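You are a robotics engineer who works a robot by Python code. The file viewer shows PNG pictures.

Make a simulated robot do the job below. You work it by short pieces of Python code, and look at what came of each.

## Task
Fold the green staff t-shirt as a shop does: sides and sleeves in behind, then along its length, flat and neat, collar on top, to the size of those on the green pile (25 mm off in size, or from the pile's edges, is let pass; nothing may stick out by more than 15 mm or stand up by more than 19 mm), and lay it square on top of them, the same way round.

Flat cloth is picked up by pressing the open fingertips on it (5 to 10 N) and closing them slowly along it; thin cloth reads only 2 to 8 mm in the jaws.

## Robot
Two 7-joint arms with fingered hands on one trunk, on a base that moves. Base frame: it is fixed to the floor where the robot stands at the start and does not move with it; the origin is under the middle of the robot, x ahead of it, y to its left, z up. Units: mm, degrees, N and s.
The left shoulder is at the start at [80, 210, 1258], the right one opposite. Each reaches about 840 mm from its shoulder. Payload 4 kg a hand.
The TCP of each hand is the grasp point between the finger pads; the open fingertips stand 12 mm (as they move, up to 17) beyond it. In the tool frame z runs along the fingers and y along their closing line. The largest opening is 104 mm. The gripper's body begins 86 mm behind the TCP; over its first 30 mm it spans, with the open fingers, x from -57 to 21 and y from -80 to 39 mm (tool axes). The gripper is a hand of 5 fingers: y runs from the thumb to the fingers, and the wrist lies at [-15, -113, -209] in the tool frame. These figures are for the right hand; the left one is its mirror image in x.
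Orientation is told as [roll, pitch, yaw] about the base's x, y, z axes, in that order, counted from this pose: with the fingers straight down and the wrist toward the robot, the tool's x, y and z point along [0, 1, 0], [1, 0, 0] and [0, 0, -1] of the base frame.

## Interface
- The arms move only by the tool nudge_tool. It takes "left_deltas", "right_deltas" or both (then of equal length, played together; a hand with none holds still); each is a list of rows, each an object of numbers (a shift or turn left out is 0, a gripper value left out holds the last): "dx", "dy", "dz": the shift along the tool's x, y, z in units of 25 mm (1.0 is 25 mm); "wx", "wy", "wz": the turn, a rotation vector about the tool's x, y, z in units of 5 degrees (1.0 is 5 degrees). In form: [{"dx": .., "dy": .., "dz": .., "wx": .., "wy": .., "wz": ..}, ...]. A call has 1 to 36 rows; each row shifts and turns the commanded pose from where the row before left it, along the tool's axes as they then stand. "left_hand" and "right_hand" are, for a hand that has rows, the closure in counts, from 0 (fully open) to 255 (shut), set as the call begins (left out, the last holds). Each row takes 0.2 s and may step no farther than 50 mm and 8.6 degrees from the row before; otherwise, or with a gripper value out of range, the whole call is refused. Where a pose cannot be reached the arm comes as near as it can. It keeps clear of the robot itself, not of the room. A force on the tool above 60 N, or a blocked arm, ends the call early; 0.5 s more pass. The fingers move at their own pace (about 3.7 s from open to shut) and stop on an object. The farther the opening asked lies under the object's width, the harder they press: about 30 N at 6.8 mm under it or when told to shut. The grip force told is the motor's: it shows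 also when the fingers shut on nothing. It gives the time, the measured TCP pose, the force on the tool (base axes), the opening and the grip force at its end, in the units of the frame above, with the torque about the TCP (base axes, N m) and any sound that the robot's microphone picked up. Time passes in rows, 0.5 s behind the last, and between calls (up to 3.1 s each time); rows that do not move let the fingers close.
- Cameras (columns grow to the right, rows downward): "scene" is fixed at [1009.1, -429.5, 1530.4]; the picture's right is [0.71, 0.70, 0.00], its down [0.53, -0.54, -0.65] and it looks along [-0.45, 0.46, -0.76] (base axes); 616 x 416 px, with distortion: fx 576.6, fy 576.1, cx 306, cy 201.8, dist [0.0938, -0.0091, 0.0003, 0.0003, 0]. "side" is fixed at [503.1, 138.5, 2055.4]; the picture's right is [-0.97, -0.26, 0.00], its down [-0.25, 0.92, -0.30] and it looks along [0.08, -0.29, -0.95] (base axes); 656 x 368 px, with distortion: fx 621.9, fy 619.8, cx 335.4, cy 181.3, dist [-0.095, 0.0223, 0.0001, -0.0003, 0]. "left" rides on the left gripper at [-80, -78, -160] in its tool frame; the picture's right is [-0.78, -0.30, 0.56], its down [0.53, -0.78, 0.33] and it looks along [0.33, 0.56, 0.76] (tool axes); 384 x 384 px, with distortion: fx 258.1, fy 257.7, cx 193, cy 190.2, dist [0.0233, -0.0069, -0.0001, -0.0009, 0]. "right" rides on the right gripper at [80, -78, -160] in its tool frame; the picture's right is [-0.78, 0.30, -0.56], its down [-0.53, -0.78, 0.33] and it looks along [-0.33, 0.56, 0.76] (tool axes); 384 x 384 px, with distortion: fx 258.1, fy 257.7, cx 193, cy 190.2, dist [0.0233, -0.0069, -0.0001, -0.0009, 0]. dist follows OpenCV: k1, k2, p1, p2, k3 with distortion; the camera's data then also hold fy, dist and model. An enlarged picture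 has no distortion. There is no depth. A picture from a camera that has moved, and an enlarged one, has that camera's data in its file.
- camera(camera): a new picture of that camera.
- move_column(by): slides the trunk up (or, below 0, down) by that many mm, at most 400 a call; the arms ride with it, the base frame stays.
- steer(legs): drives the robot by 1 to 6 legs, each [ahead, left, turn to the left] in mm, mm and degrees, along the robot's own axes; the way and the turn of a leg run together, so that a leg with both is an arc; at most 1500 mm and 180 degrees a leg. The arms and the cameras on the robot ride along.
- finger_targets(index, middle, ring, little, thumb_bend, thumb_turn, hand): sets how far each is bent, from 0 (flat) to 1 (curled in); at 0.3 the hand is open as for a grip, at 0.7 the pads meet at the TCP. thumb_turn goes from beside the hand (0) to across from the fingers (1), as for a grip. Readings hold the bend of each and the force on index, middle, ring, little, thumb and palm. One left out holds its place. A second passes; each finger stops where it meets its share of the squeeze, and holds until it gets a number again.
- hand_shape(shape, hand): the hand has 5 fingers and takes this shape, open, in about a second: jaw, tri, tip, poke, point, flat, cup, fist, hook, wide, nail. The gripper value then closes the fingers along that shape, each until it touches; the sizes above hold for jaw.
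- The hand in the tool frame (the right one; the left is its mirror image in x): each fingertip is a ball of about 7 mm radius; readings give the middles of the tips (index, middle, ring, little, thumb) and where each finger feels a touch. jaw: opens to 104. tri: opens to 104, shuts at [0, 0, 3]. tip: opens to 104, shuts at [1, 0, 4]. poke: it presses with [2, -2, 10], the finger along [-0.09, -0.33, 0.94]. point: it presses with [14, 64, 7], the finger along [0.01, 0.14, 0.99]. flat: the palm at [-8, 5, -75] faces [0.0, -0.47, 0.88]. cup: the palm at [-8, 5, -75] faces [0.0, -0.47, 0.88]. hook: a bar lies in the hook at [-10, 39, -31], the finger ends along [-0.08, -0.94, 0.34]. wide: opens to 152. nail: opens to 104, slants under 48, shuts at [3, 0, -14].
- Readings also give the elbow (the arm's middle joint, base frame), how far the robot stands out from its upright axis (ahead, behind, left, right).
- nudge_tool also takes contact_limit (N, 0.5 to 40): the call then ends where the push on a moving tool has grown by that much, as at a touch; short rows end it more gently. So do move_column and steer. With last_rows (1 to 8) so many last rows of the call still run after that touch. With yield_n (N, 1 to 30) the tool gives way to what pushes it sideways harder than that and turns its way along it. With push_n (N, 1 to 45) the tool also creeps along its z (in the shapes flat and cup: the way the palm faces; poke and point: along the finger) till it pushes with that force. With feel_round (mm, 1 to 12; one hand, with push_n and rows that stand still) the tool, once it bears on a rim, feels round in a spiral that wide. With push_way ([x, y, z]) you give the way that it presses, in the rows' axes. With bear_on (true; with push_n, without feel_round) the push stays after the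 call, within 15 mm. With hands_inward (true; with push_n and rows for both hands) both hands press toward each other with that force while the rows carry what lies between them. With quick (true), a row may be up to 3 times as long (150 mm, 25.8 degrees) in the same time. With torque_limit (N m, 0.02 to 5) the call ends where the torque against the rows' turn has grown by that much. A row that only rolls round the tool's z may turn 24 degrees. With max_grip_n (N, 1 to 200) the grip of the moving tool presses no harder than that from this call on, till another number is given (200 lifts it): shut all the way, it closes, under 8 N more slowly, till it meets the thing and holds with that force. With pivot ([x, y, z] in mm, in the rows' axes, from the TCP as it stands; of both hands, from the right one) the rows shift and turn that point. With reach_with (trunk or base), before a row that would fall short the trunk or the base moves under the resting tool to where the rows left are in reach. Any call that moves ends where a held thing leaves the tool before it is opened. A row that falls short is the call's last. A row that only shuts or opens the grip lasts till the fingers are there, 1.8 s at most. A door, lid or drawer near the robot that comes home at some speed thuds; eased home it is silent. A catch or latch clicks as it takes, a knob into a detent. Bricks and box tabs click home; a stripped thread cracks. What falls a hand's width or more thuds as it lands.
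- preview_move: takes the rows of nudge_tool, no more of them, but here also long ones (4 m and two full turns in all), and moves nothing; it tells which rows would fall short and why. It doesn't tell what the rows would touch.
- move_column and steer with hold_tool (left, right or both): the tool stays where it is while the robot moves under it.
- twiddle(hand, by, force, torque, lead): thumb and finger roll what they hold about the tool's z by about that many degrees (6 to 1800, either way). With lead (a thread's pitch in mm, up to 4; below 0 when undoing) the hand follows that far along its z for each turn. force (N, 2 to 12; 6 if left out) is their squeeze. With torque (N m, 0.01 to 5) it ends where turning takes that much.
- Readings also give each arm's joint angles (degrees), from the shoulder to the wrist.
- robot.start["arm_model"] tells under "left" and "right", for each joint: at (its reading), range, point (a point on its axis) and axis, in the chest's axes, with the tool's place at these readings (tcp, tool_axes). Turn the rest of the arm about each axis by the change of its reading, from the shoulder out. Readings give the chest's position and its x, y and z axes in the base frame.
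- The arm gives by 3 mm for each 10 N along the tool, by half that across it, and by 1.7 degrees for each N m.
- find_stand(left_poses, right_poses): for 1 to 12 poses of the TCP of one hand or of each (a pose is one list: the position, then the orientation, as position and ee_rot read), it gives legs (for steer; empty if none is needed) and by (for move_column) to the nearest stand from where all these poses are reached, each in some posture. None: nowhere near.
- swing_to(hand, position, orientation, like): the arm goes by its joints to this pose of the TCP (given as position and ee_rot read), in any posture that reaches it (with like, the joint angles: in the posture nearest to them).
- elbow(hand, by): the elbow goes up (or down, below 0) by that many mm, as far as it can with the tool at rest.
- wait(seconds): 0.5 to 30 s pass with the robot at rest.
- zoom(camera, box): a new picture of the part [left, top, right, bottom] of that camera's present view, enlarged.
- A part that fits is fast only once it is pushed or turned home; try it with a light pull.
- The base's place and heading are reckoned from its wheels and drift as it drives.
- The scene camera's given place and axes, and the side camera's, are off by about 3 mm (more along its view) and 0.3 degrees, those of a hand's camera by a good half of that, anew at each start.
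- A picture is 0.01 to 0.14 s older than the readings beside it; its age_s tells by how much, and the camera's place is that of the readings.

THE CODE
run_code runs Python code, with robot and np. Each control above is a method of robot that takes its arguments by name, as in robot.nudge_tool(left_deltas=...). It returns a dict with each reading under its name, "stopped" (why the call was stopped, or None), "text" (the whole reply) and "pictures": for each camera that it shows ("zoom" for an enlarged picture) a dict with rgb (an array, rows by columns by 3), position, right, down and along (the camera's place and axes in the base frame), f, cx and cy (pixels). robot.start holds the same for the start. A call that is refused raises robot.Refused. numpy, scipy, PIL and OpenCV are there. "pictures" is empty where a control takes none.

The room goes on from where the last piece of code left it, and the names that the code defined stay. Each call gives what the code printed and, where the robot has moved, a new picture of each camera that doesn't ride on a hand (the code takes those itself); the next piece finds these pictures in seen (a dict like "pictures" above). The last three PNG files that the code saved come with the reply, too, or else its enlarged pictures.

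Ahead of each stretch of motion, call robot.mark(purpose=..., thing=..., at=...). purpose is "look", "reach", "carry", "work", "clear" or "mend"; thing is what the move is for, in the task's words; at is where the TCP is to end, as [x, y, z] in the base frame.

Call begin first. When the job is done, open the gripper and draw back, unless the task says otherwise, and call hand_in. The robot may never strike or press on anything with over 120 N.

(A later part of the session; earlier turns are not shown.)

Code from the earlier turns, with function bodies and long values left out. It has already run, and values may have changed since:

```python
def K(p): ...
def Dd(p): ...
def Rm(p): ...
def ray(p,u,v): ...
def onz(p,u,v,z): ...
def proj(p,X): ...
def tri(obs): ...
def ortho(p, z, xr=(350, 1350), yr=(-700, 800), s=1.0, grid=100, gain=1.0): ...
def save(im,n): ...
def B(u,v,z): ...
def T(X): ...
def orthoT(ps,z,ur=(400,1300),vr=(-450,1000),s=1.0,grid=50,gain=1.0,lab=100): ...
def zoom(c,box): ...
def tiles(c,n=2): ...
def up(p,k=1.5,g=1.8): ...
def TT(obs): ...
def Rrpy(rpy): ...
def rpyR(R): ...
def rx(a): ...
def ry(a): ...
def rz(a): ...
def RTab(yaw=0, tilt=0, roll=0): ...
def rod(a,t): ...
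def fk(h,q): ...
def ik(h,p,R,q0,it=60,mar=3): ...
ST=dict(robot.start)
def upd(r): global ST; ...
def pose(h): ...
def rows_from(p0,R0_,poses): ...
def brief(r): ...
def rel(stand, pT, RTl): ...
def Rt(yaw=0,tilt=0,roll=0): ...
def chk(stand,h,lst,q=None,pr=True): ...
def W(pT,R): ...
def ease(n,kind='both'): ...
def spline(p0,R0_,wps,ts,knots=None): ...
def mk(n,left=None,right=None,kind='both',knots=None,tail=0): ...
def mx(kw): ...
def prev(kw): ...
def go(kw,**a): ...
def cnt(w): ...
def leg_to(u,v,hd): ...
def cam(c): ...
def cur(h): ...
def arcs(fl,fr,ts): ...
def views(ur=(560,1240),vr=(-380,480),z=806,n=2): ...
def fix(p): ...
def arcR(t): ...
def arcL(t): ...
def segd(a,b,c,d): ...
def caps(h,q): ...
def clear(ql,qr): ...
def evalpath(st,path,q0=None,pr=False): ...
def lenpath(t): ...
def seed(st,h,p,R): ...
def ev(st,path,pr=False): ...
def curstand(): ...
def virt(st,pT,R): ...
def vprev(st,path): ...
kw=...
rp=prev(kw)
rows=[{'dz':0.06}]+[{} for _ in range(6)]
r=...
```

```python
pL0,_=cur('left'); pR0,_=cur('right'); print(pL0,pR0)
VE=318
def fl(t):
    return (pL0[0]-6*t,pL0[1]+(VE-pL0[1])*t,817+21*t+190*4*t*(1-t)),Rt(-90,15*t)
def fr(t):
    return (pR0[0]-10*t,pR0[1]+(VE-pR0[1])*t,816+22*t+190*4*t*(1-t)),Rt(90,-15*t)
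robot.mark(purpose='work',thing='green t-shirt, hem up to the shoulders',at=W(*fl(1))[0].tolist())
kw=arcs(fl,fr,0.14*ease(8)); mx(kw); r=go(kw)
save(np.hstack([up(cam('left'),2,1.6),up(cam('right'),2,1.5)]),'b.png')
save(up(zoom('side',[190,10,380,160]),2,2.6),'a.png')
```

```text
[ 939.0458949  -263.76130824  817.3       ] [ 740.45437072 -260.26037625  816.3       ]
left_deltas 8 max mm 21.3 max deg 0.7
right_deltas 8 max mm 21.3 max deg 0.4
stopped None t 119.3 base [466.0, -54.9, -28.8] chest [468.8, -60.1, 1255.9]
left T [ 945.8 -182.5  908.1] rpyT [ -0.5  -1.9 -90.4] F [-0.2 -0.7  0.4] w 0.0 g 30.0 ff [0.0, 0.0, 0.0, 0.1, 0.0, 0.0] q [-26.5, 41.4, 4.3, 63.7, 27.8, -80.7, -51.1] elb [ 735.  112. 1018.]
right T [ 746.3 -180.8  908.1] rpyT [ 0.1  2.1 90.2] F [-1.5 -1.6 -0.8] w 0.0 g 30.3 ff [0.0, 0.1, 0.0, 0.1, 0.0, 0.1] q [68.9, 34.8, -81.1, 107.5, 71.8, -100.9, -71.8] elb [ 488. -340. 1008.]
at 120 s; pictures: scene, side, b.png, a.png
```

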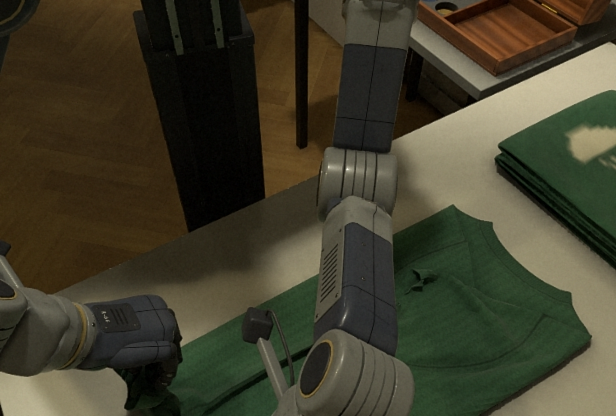

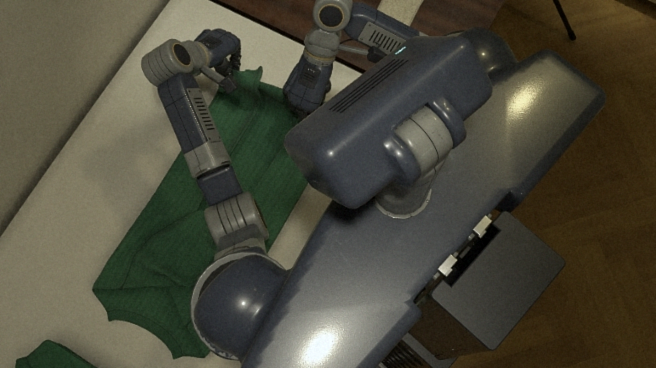

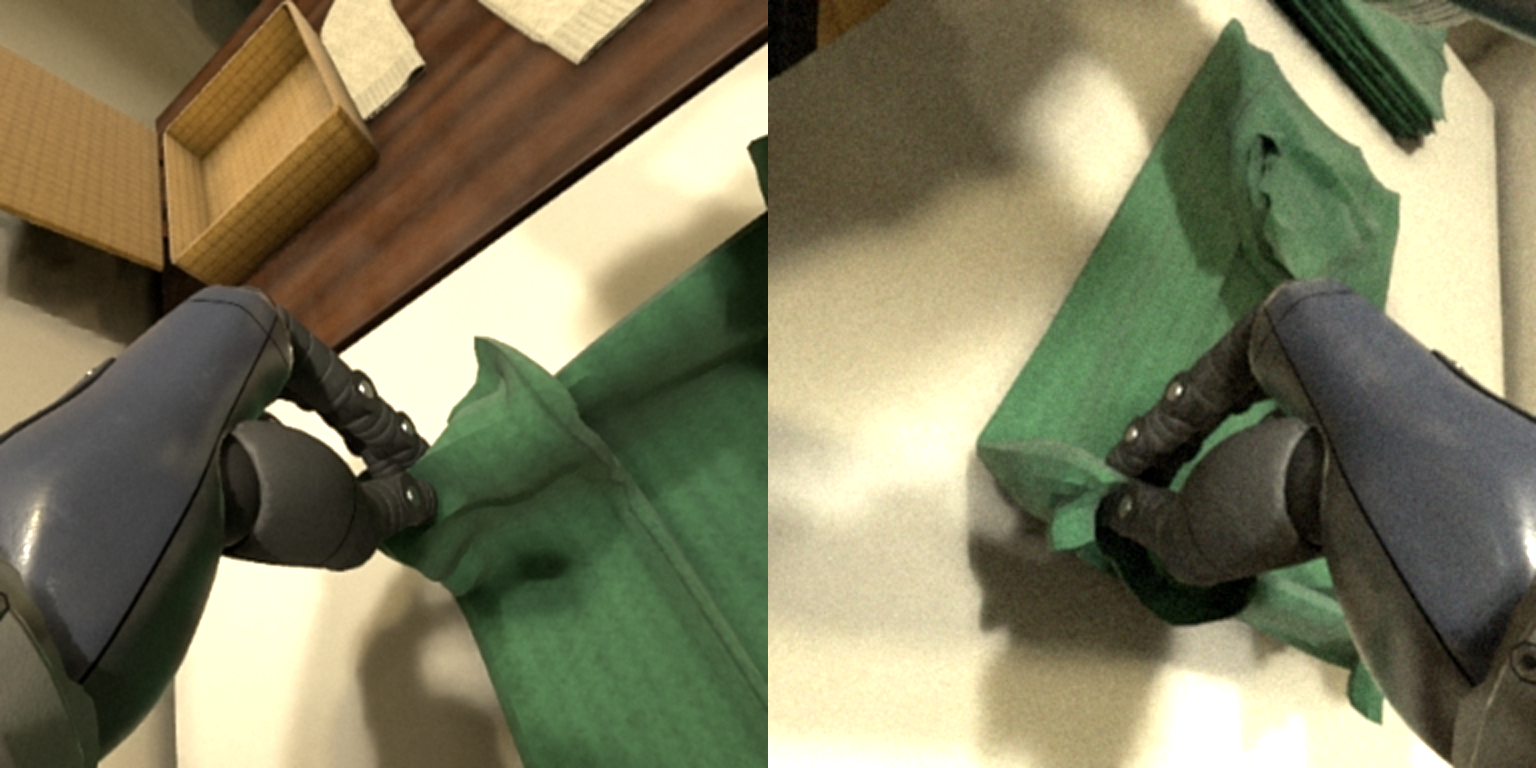

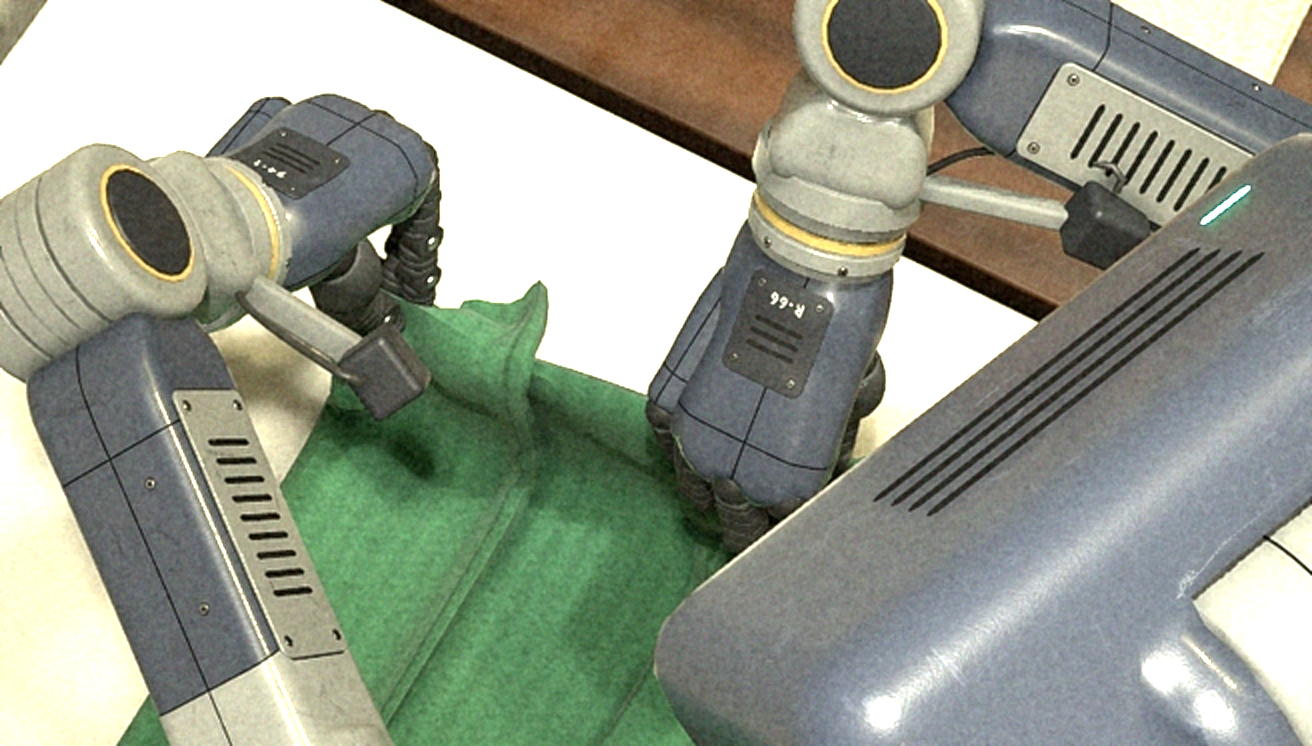

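```python
zs=zoom('side',[190,10,380,160]); pl=fix(cam('left'))
def plane(p,a,b):
    o,d1=ray(p,*a); _,d2=ray(p,*b); n=np.cross(d1,d2); return o,n/np.linalg.norm(n)
o1,n1=plane(zs,(545/2,361/2),(645/2,395/2))
for px in [(556/2,377/2),(650/2,303/2),(766/2,216/2)]:
    o,d=ray(pl,*px); t=((o1-o)@n1)/(d@n1); print(np.round(T(o+t*d)))
print('flap corner',TT([(zs,541/2,282/2),(pl,475/2,337/2)]))
save(up(zoom('right',[80,190,330,384]),2.5,2.2),'a.png')
save(up(zoom('scene',[80,330,220,416]),2,3),'b.png')
save(up(zoom('left',[160,150,330,320]),2.5,1.8),'c.png')
```

```text
[ 871. -186.  899.]
[ 833. -192.  898.]
[ 787. -205.  885.]
flap corner (array([ 887.6, -214.8,  906.2]), [0.2, 0.2])
at 120 s; pictures: a.png, b.png, c.png
```

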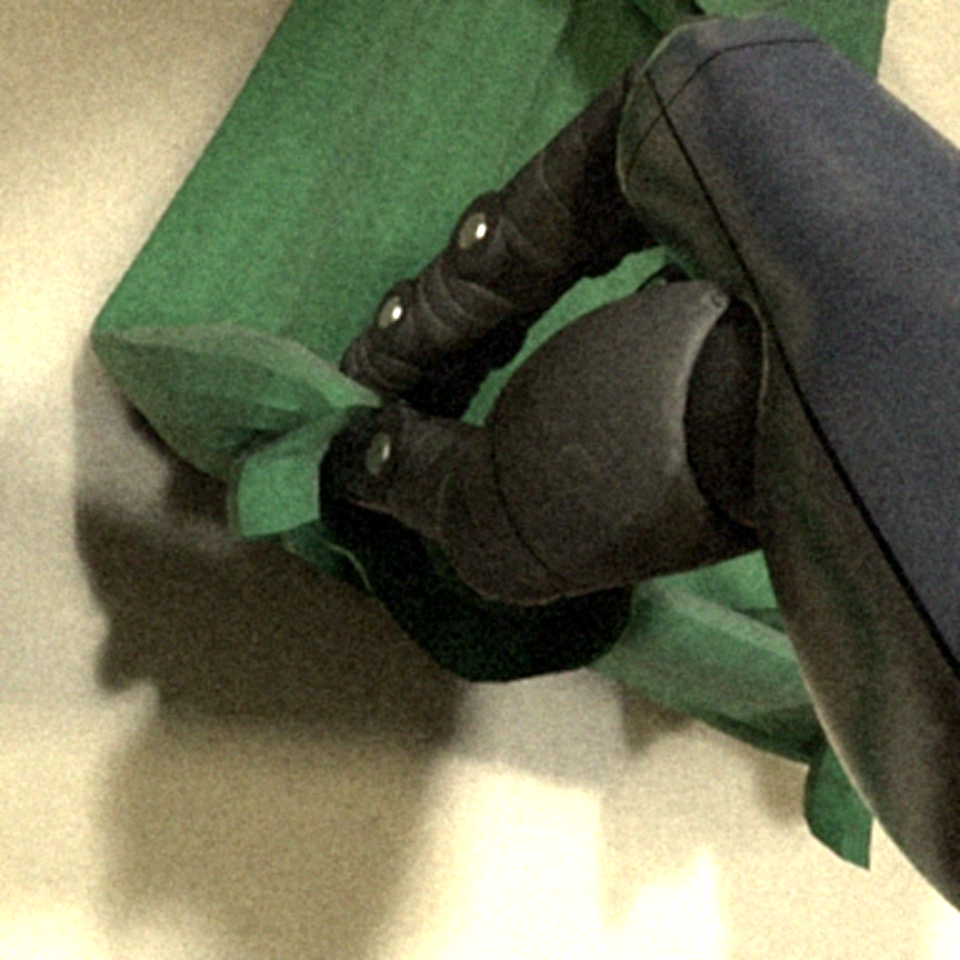

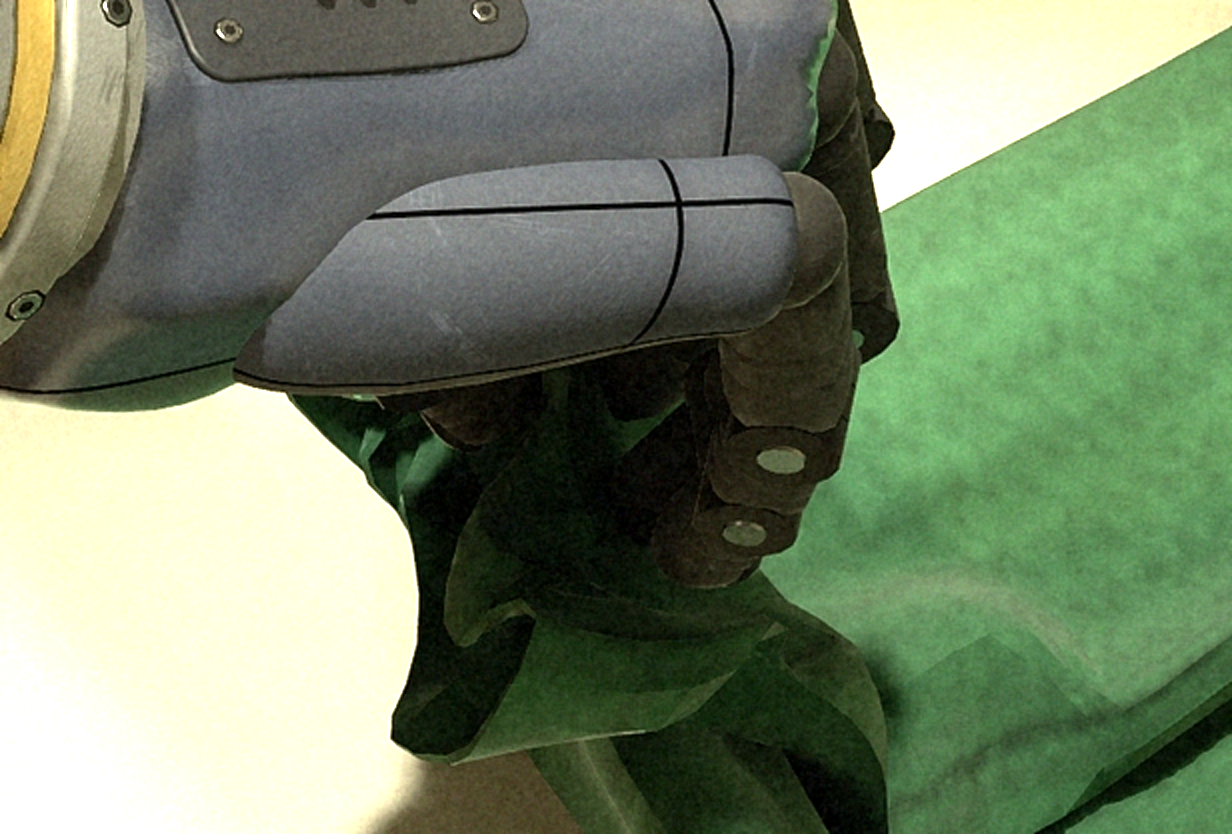

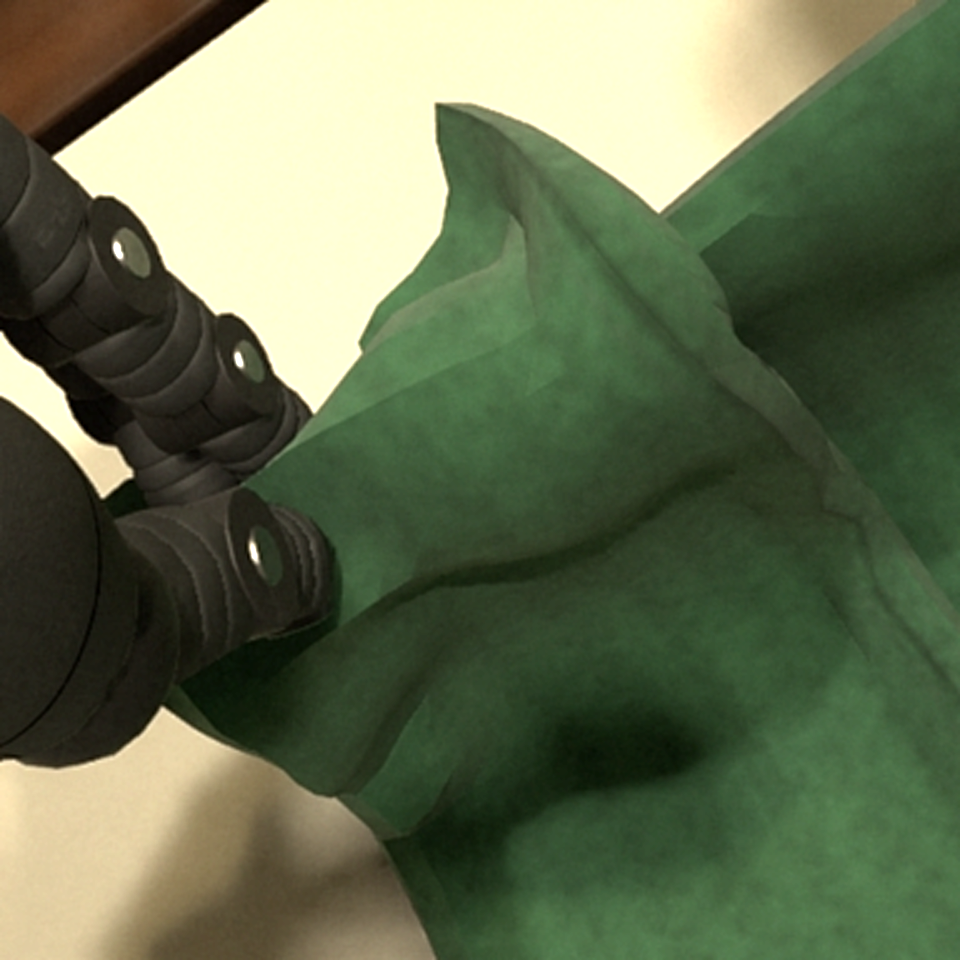

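```python
t0=0.14
kw=arcs(fl,fr,t0+(0.965-t0)*ease(34)); prev(kw); r=go(kw)
sd,sc=views(ur=(620,1080),vr=(-100,560),z=812)
```

```text
left_deltas 34 max mm 20.1 max deg 0.7
right_deltas 34 max mm 20.0 max deg 0.5
every row is in reach
left fingertips at the last pose, as now bent (base frame): [[974.0, 60.0, 860.0], [987.0, 58.0, 860.0], [1010.0, 59.0, 862.0], [1024.0, 57.0, 875.0], [983.0, 75.0, 857.0]]
right fingertips at the last pose, as now bent (base frame): [[782.0, 116.0, 856.0], [796.0, 115.0, 856.0], [815.0, 107.0, 860.0], [829.0, 109.0, 872.0], [784.0, 101.0, 860.0]]
stopped None t 129.2 base [466.0, -54.9, -28.8] chest [470.0, -56.6, 1255.9]
left T [940.  295.5 863.6] rpyT [  0.1 -14.2 -89.9] F [-0.5 -1.3  0.1] w 0.0 g 29.4 ff [0.1, 0.0, 0.1, 0.1, 0.1, 0.1] q [85.2, 44.7, -72.4, 70.1, 92.9, -93.1, -95.9] elb [ 652.  435. 1038.]
right T [739.1 296.3 861.1] rpyT [ 0.  14.8 90.1] F [-1.6  0.4  0.8] w 0.0 g 30.0 ff [0.0, 0.0, 0.0, 0.0, 0.0, 0.1] q [-45.1, 58.6, -68.9, 55.7, 56.7, -65.7, -10.6] elb [ 717.  -60. 1093.]
at 131 s; pictures: scene, side, a.png, b.png, c.png
```

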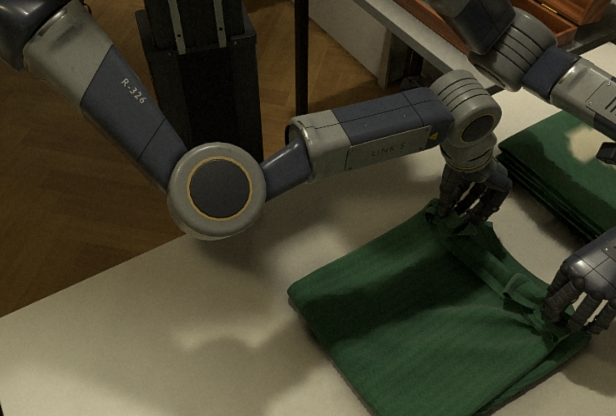

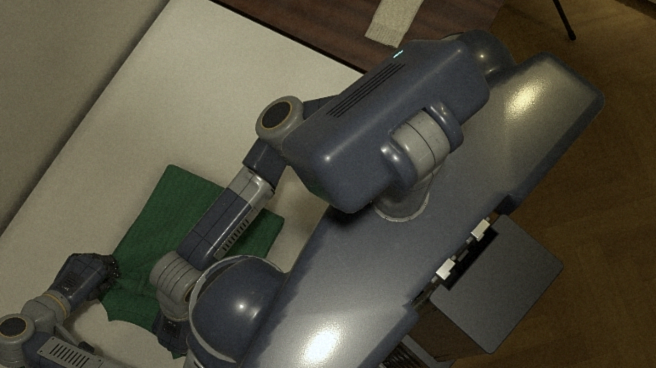

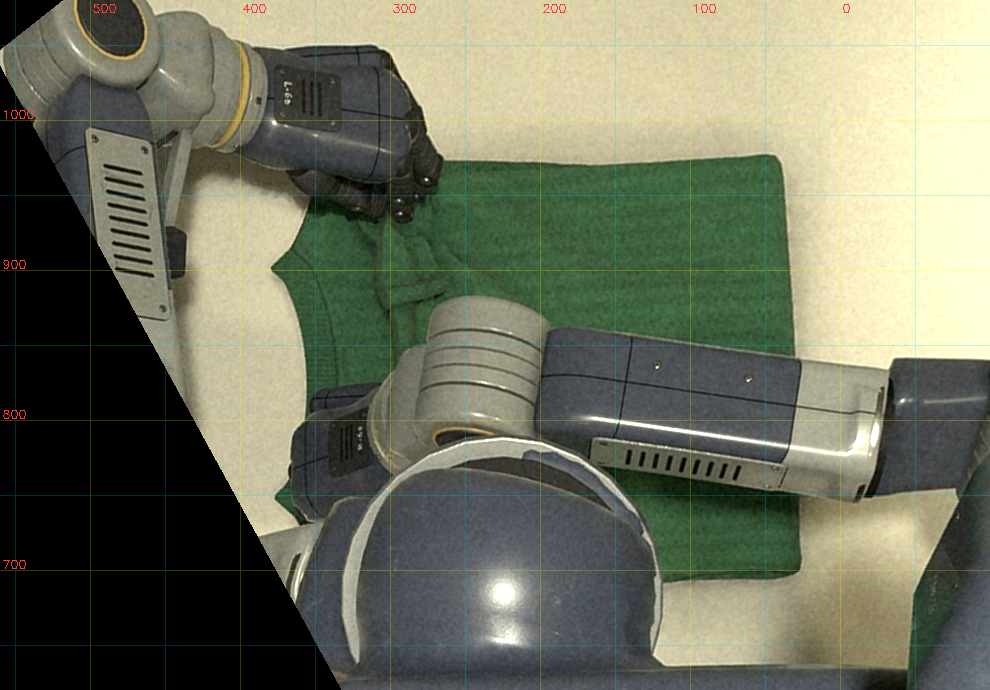

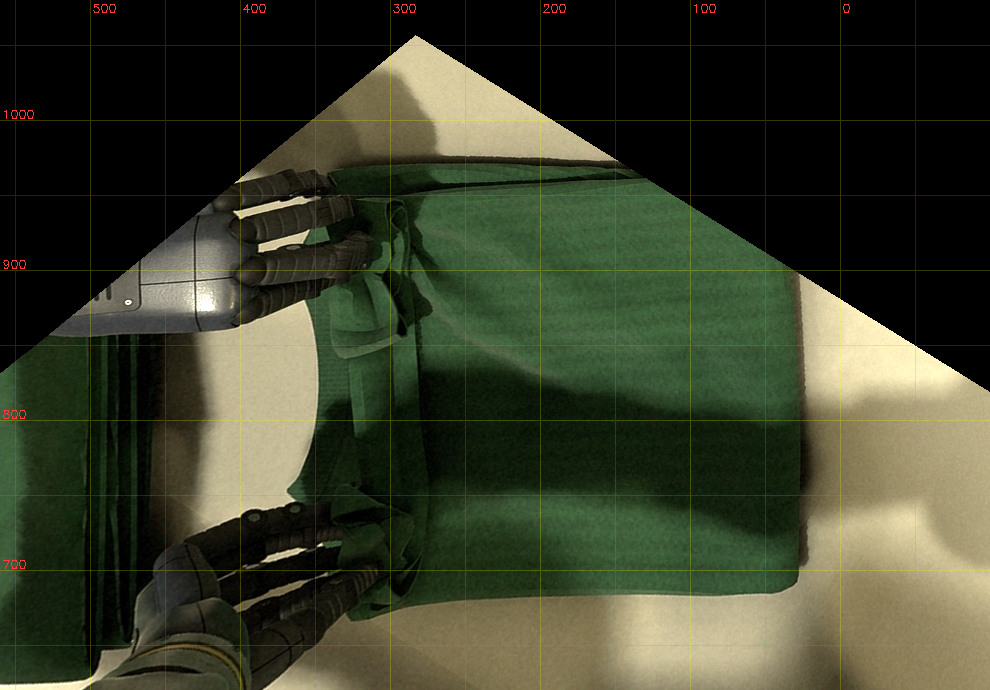

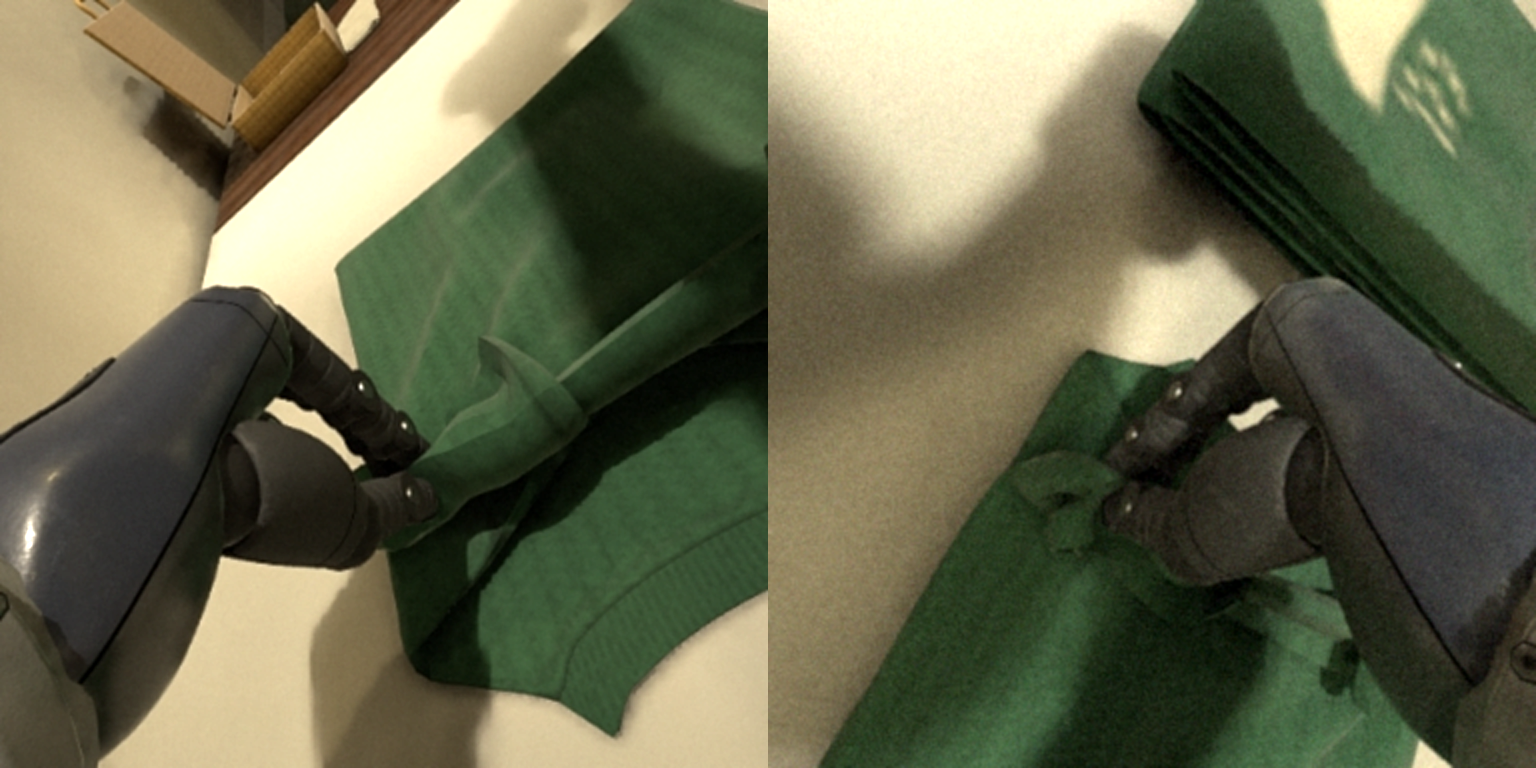

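```python
pL1,RL1=cur('left'); pR1,RR1=cur('right'); print(pL1,pR1)
def relay(roll=0):
    return [(((932,170,985),Rt(-90,9,roll/2)),((731,170,987),Rt(90,-9,-roll/2))),
            (((934,30,1110),Rt(-90,5,roll)),((733,26,1116),Rt(90,-5,-roll))),
            (((935,-25,1085),Rt(-90,3,roll)),((734,-22,1092),Rt(90,-3,-roll))),
            (((934,60,1052),Rt(-90,6,roll)),((733,66,1062),Rt(90,-6,-roll))),
            (((933,170,950),Rt(-90,10,roll/2)),((732,180,958),Rt(90,-10,-roll/2))),
            (((933,287,840),Rt(-90,15)),((732,304,840),Rt(90,-15)))]
q0=(np.array(ST['left_joint angles']),np.array(ST['right_joint angles']))
c=curstand()
for z in (1256,1310,1350):
    print(z); print(evalpath((c[0],c[1],c[2],z),[((pL1,RL1),(pR1,RR1))]+relay(),q0,pr=(z==1256))[0])
vprev(c,relay())
```

```text
[931.96845178 297.51202963 863.6       ] [731.14923524 298.3134456  861.1       ]
1256
[932. 298. 864.] e 0 0 ql [ 86.  46. -76.  70.  96. -91. -96.] qr [-45.  58. -69.  56.  57. -66. -11.] clr 69 elbz 1046
[932 170 985] e 0 0 ql [ 75.  56. -76.  96.  97. -82. -60.] qr [-13.  64. -76.  97.  66. -78.  -2.] clr 95 elbz 1085
[ 934   30 1110] e 0 0 ql [ 47.  77. -67.  97.  99. -77. -27.] qr [ 18.  84. -67. 114.  99. -82.  -9.] clr 99 elbz 1182
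[ 935  -25 1085] e 0 0 ql [ 37.  77. -70.  93.  92. -73. -23.] qr [ 32.  81. -72. 118. 102. -78. -19.] clr 94 elbz 1181
[ 934   60 1052] e 0 0 ql [ 55.  69. -73.  99.  96. -75. -36.] qr [ 12.  82. -79. 112.  90. -73.  -6.] clr 92 elbz 1141
[933 170 950] e 0 0 ql [ 77.  53. -81.  94.  96. -79. -65.] qr [-14.  71. -87.  93.  71. -66.   0.] clr 90 elbz 1074
[933 287 840] e 0 0 ql [ 85.  46. -80.  67.  98. -87. -99.] qr [-46.  62. -80.  51.  66. -58. -10.] clr 77 elbz 1046
{'e': 0, 'm': 21, 'c': 69, 'z': 1046}
1310
{'e': 0, 'm': 24, 'c': 81, 'z': 1084}
1350
{'e': 0, 'm': 28, 'c': 78, 'z': 1115}
every row is in reach
left fingertips at the last pose, as now bent (base frame): [[972.0, 49.0, 837.0], [985.0, 47.0, 837.0], [1008.0, 49.0, 839.0], [1023.0, 47.0, 852.0], [982.0, 63.0, 834.0]]
right fingertips at the last pose, as now bent (base frame): [[784.0, 122.0, 835.0], [798.0, 120.0, 834.0], [817.0, 112.0, 838.0], [832.0, 114.0, 850.0], [786.0, 106.0, 839.0]]
at 131 s; pictures: scene, side
```

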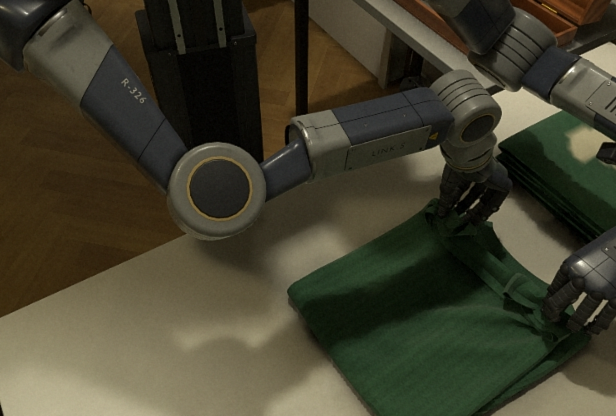

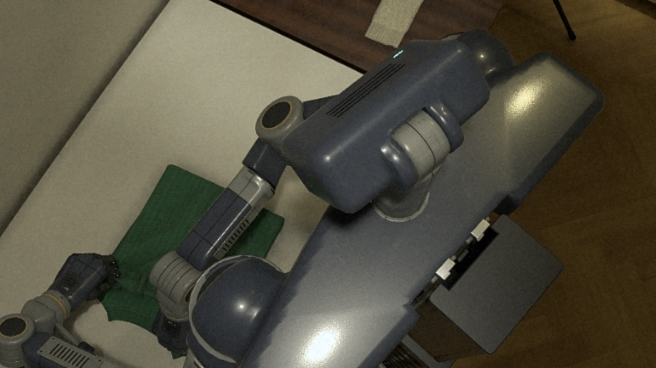

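```python
robot.mark(purpose='mend',thing='green t-shirt, length fold too far in',at=W((935,-15,1090),Rt())[0].tolist())
P=relay()
kw=mk(22,left=[W(*P[0][0]),W(*P[1][0]),W((935,-15,1090),Rt(-90,3))],right=[W(*P[0][1]),W(*P[1][1]),W((734,-12,1098),Rt(90,-3))],knots=np.array([0,.41,.86,1]))
prev(kw); r=go(kw)
save(up(cam('scene'),2,2.2),'a.png'); save(np.hstack([up(cam('left'),2,1.6),up(cam('right'),2,1.5)]),'b.png')
```

```text
left_deltas 22 max mm 29.8 max deg 0.8
right_deltas 22 max mm 31.2 max deg 0.8
every row is in reach
left fingertips at the last pose, as now bent (base frame): [[904.0, -243.0, 1086.0], [917.0, -245.0, 1086.0], [940.0, -244.0, 1090.0], [954.0, -249.0, 1103.0], [914.0, -229.0, 1086.0]]
right fingertips at the last pose, as now bent (base frame): [[712.0, -186.0, 1093.0], [726.0, -187.0, 1093.0], [744.0, -196.0, 1096.0], [759.0, -196.0, 1109.0], [714.0, -202.0, 1094.0]]
stopped None t 135.6 base [466.0, -54.9, -28.8] chest [470.0, -59.0, 1256.0]
left T [ 943.   -16.8 1091.4] rpyT [ -0.1  -3.4 -90.1] F [-0.6  0.7  0.8] w 0.0 g 30.4 ff [0.0, 0.0, 0.1, 0.0, 0.1, 0.0] q [37.2, 72.9, -64.3, 94.1, 89.7, -78.7, -23.7] elb [ 856.  358. 1159.]
right T [ 741.9  -15.3 1097.4] rpyT [ 0.2  3.2 89.8] F [-1.2  0.6  0.2] w 0.0 g 30.0 ff [0.0, 0.0, 0.1, 0.0, 0.0, 0.0] q [20.0, 64.5, -56.1, 117.9, 89.5, -97.8, -14.5] elb [ 698. -336. 1117.]
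at 136 s; pictures: scene, side, a.png, b.png
```

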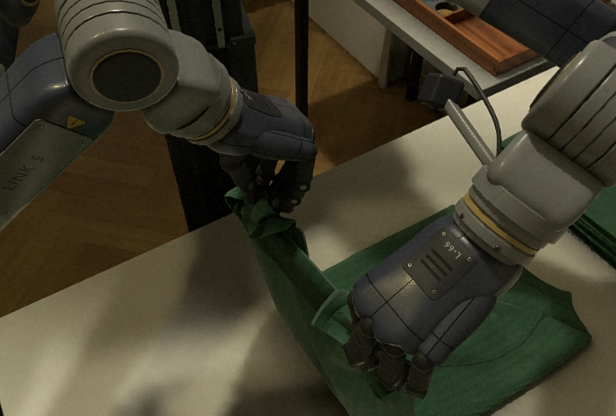

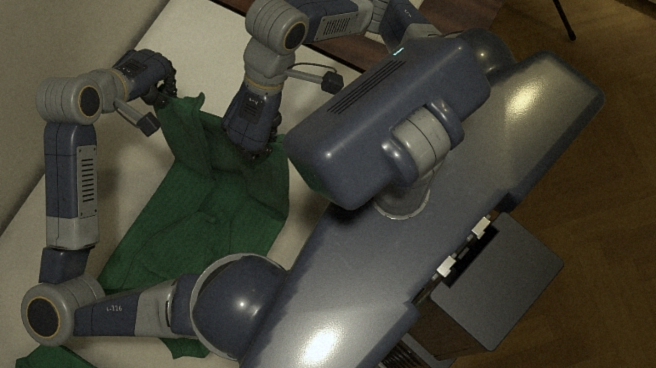

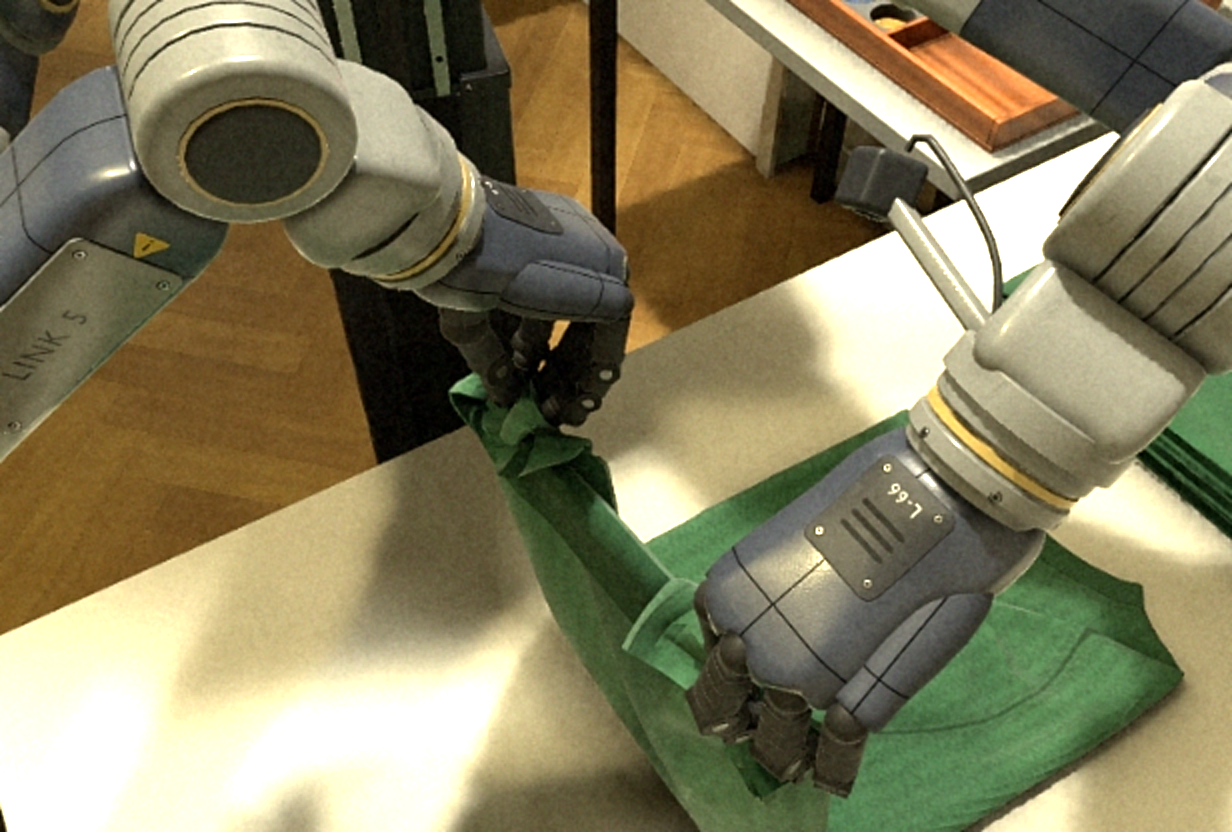

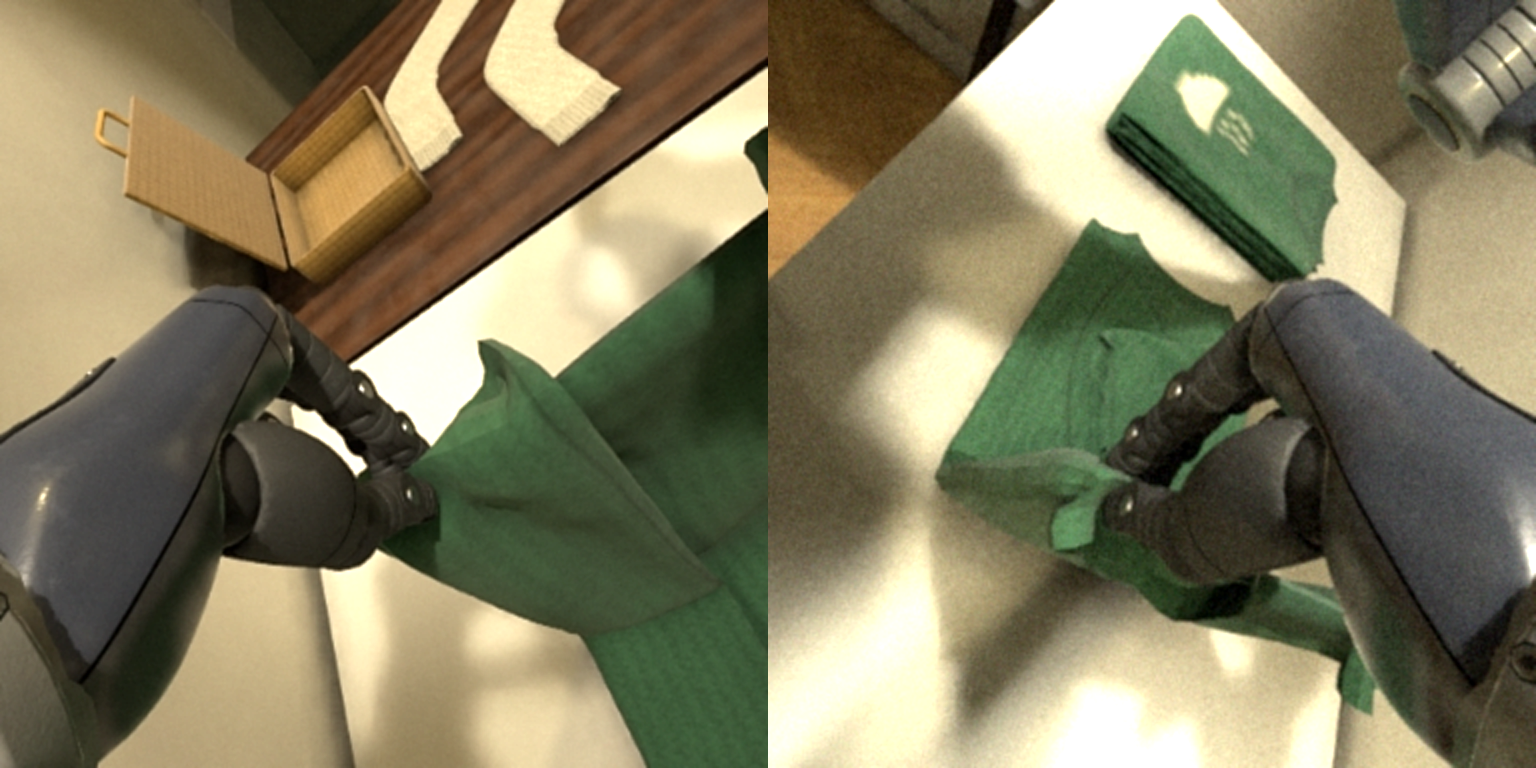

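```python
zp=fix(zoom('right',[155,0,305,150])); zpa=fix(zoom('right',[160,0,240,80])); zpb=fix(zoom('right',[220,65,300,145]))
save(np.hstack([orthoT([zp,zpa,zpb],850,ur=(620,1040),vr=(420,780),s=2,gain=1.6,grid=20,lab=40),up(zp,840/384,1.6)[:840]]),'a.png')
robot.mark(purpose='work',thing='green t-shirt, hem up to the shoulders',at=W((933,287,840),Rt())[0].tolist())
kw=mk(26,left=[W(*P[3][0]),W(*P[4][0]),W(*P[5][0])],right=[W(*P[3][1]),W(*P[4][1]),W(*P[5][1])],knots=np.array([0,.21,.59,1]))
mx(kw); r=go(kw)
sd=tiles('side',2); sc=tiles('scene',2)
save(np.hstack([orthoT(sd,812,ur=(640,1020),vr=(-40,440),s=1.6,gain=2.1),orthoT(sc,812,ur=(640,1020),vr=(-40,440),s=1.6,gain=2.1)]),'b.png')
save(np.hstack([up(cam('left'),2,1.6),up(cam('right'),2,1.6)]),'c.png')
```

```text
left_deltas 26 max mm 21.0 max deg 0.6
right_deltas 26 max mm 21.8 max deg 0.6
stopped None t 142.0 base [466.0, -54.9, -28.8] chest [470.0, -56.5, 1255.7]
left T [939.9 285.4 840.6] rpyT [ -0.2 -14.7 -89.9] F [ 0.5 -1.4  0.7] w 0.0 g 29.9 ff [0.1, 0.1, 0.0, 0.0, 0.0, 0.0] q [84.5, 44.1, -75.8, 67.4, 94.1, -89.7, -98.4] elb [ 653.  434. 1037.]
right T [739.5 303.8 841.4] rpyT [-0.2 14.6 90.2] F [-1.7 -1.2  0.8] w 0.0 g 29.5 ff [0.0, 0.0, 0.1, 0.0, 0.1, 0.0] q [-46.6, 59.7, -73.5, 51.3, 60.5, -60.7, -11.2] elb [ 718.  -53. 1100.]
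at 142 s; pictures: scene, side, a.png, b.png, c.png
```

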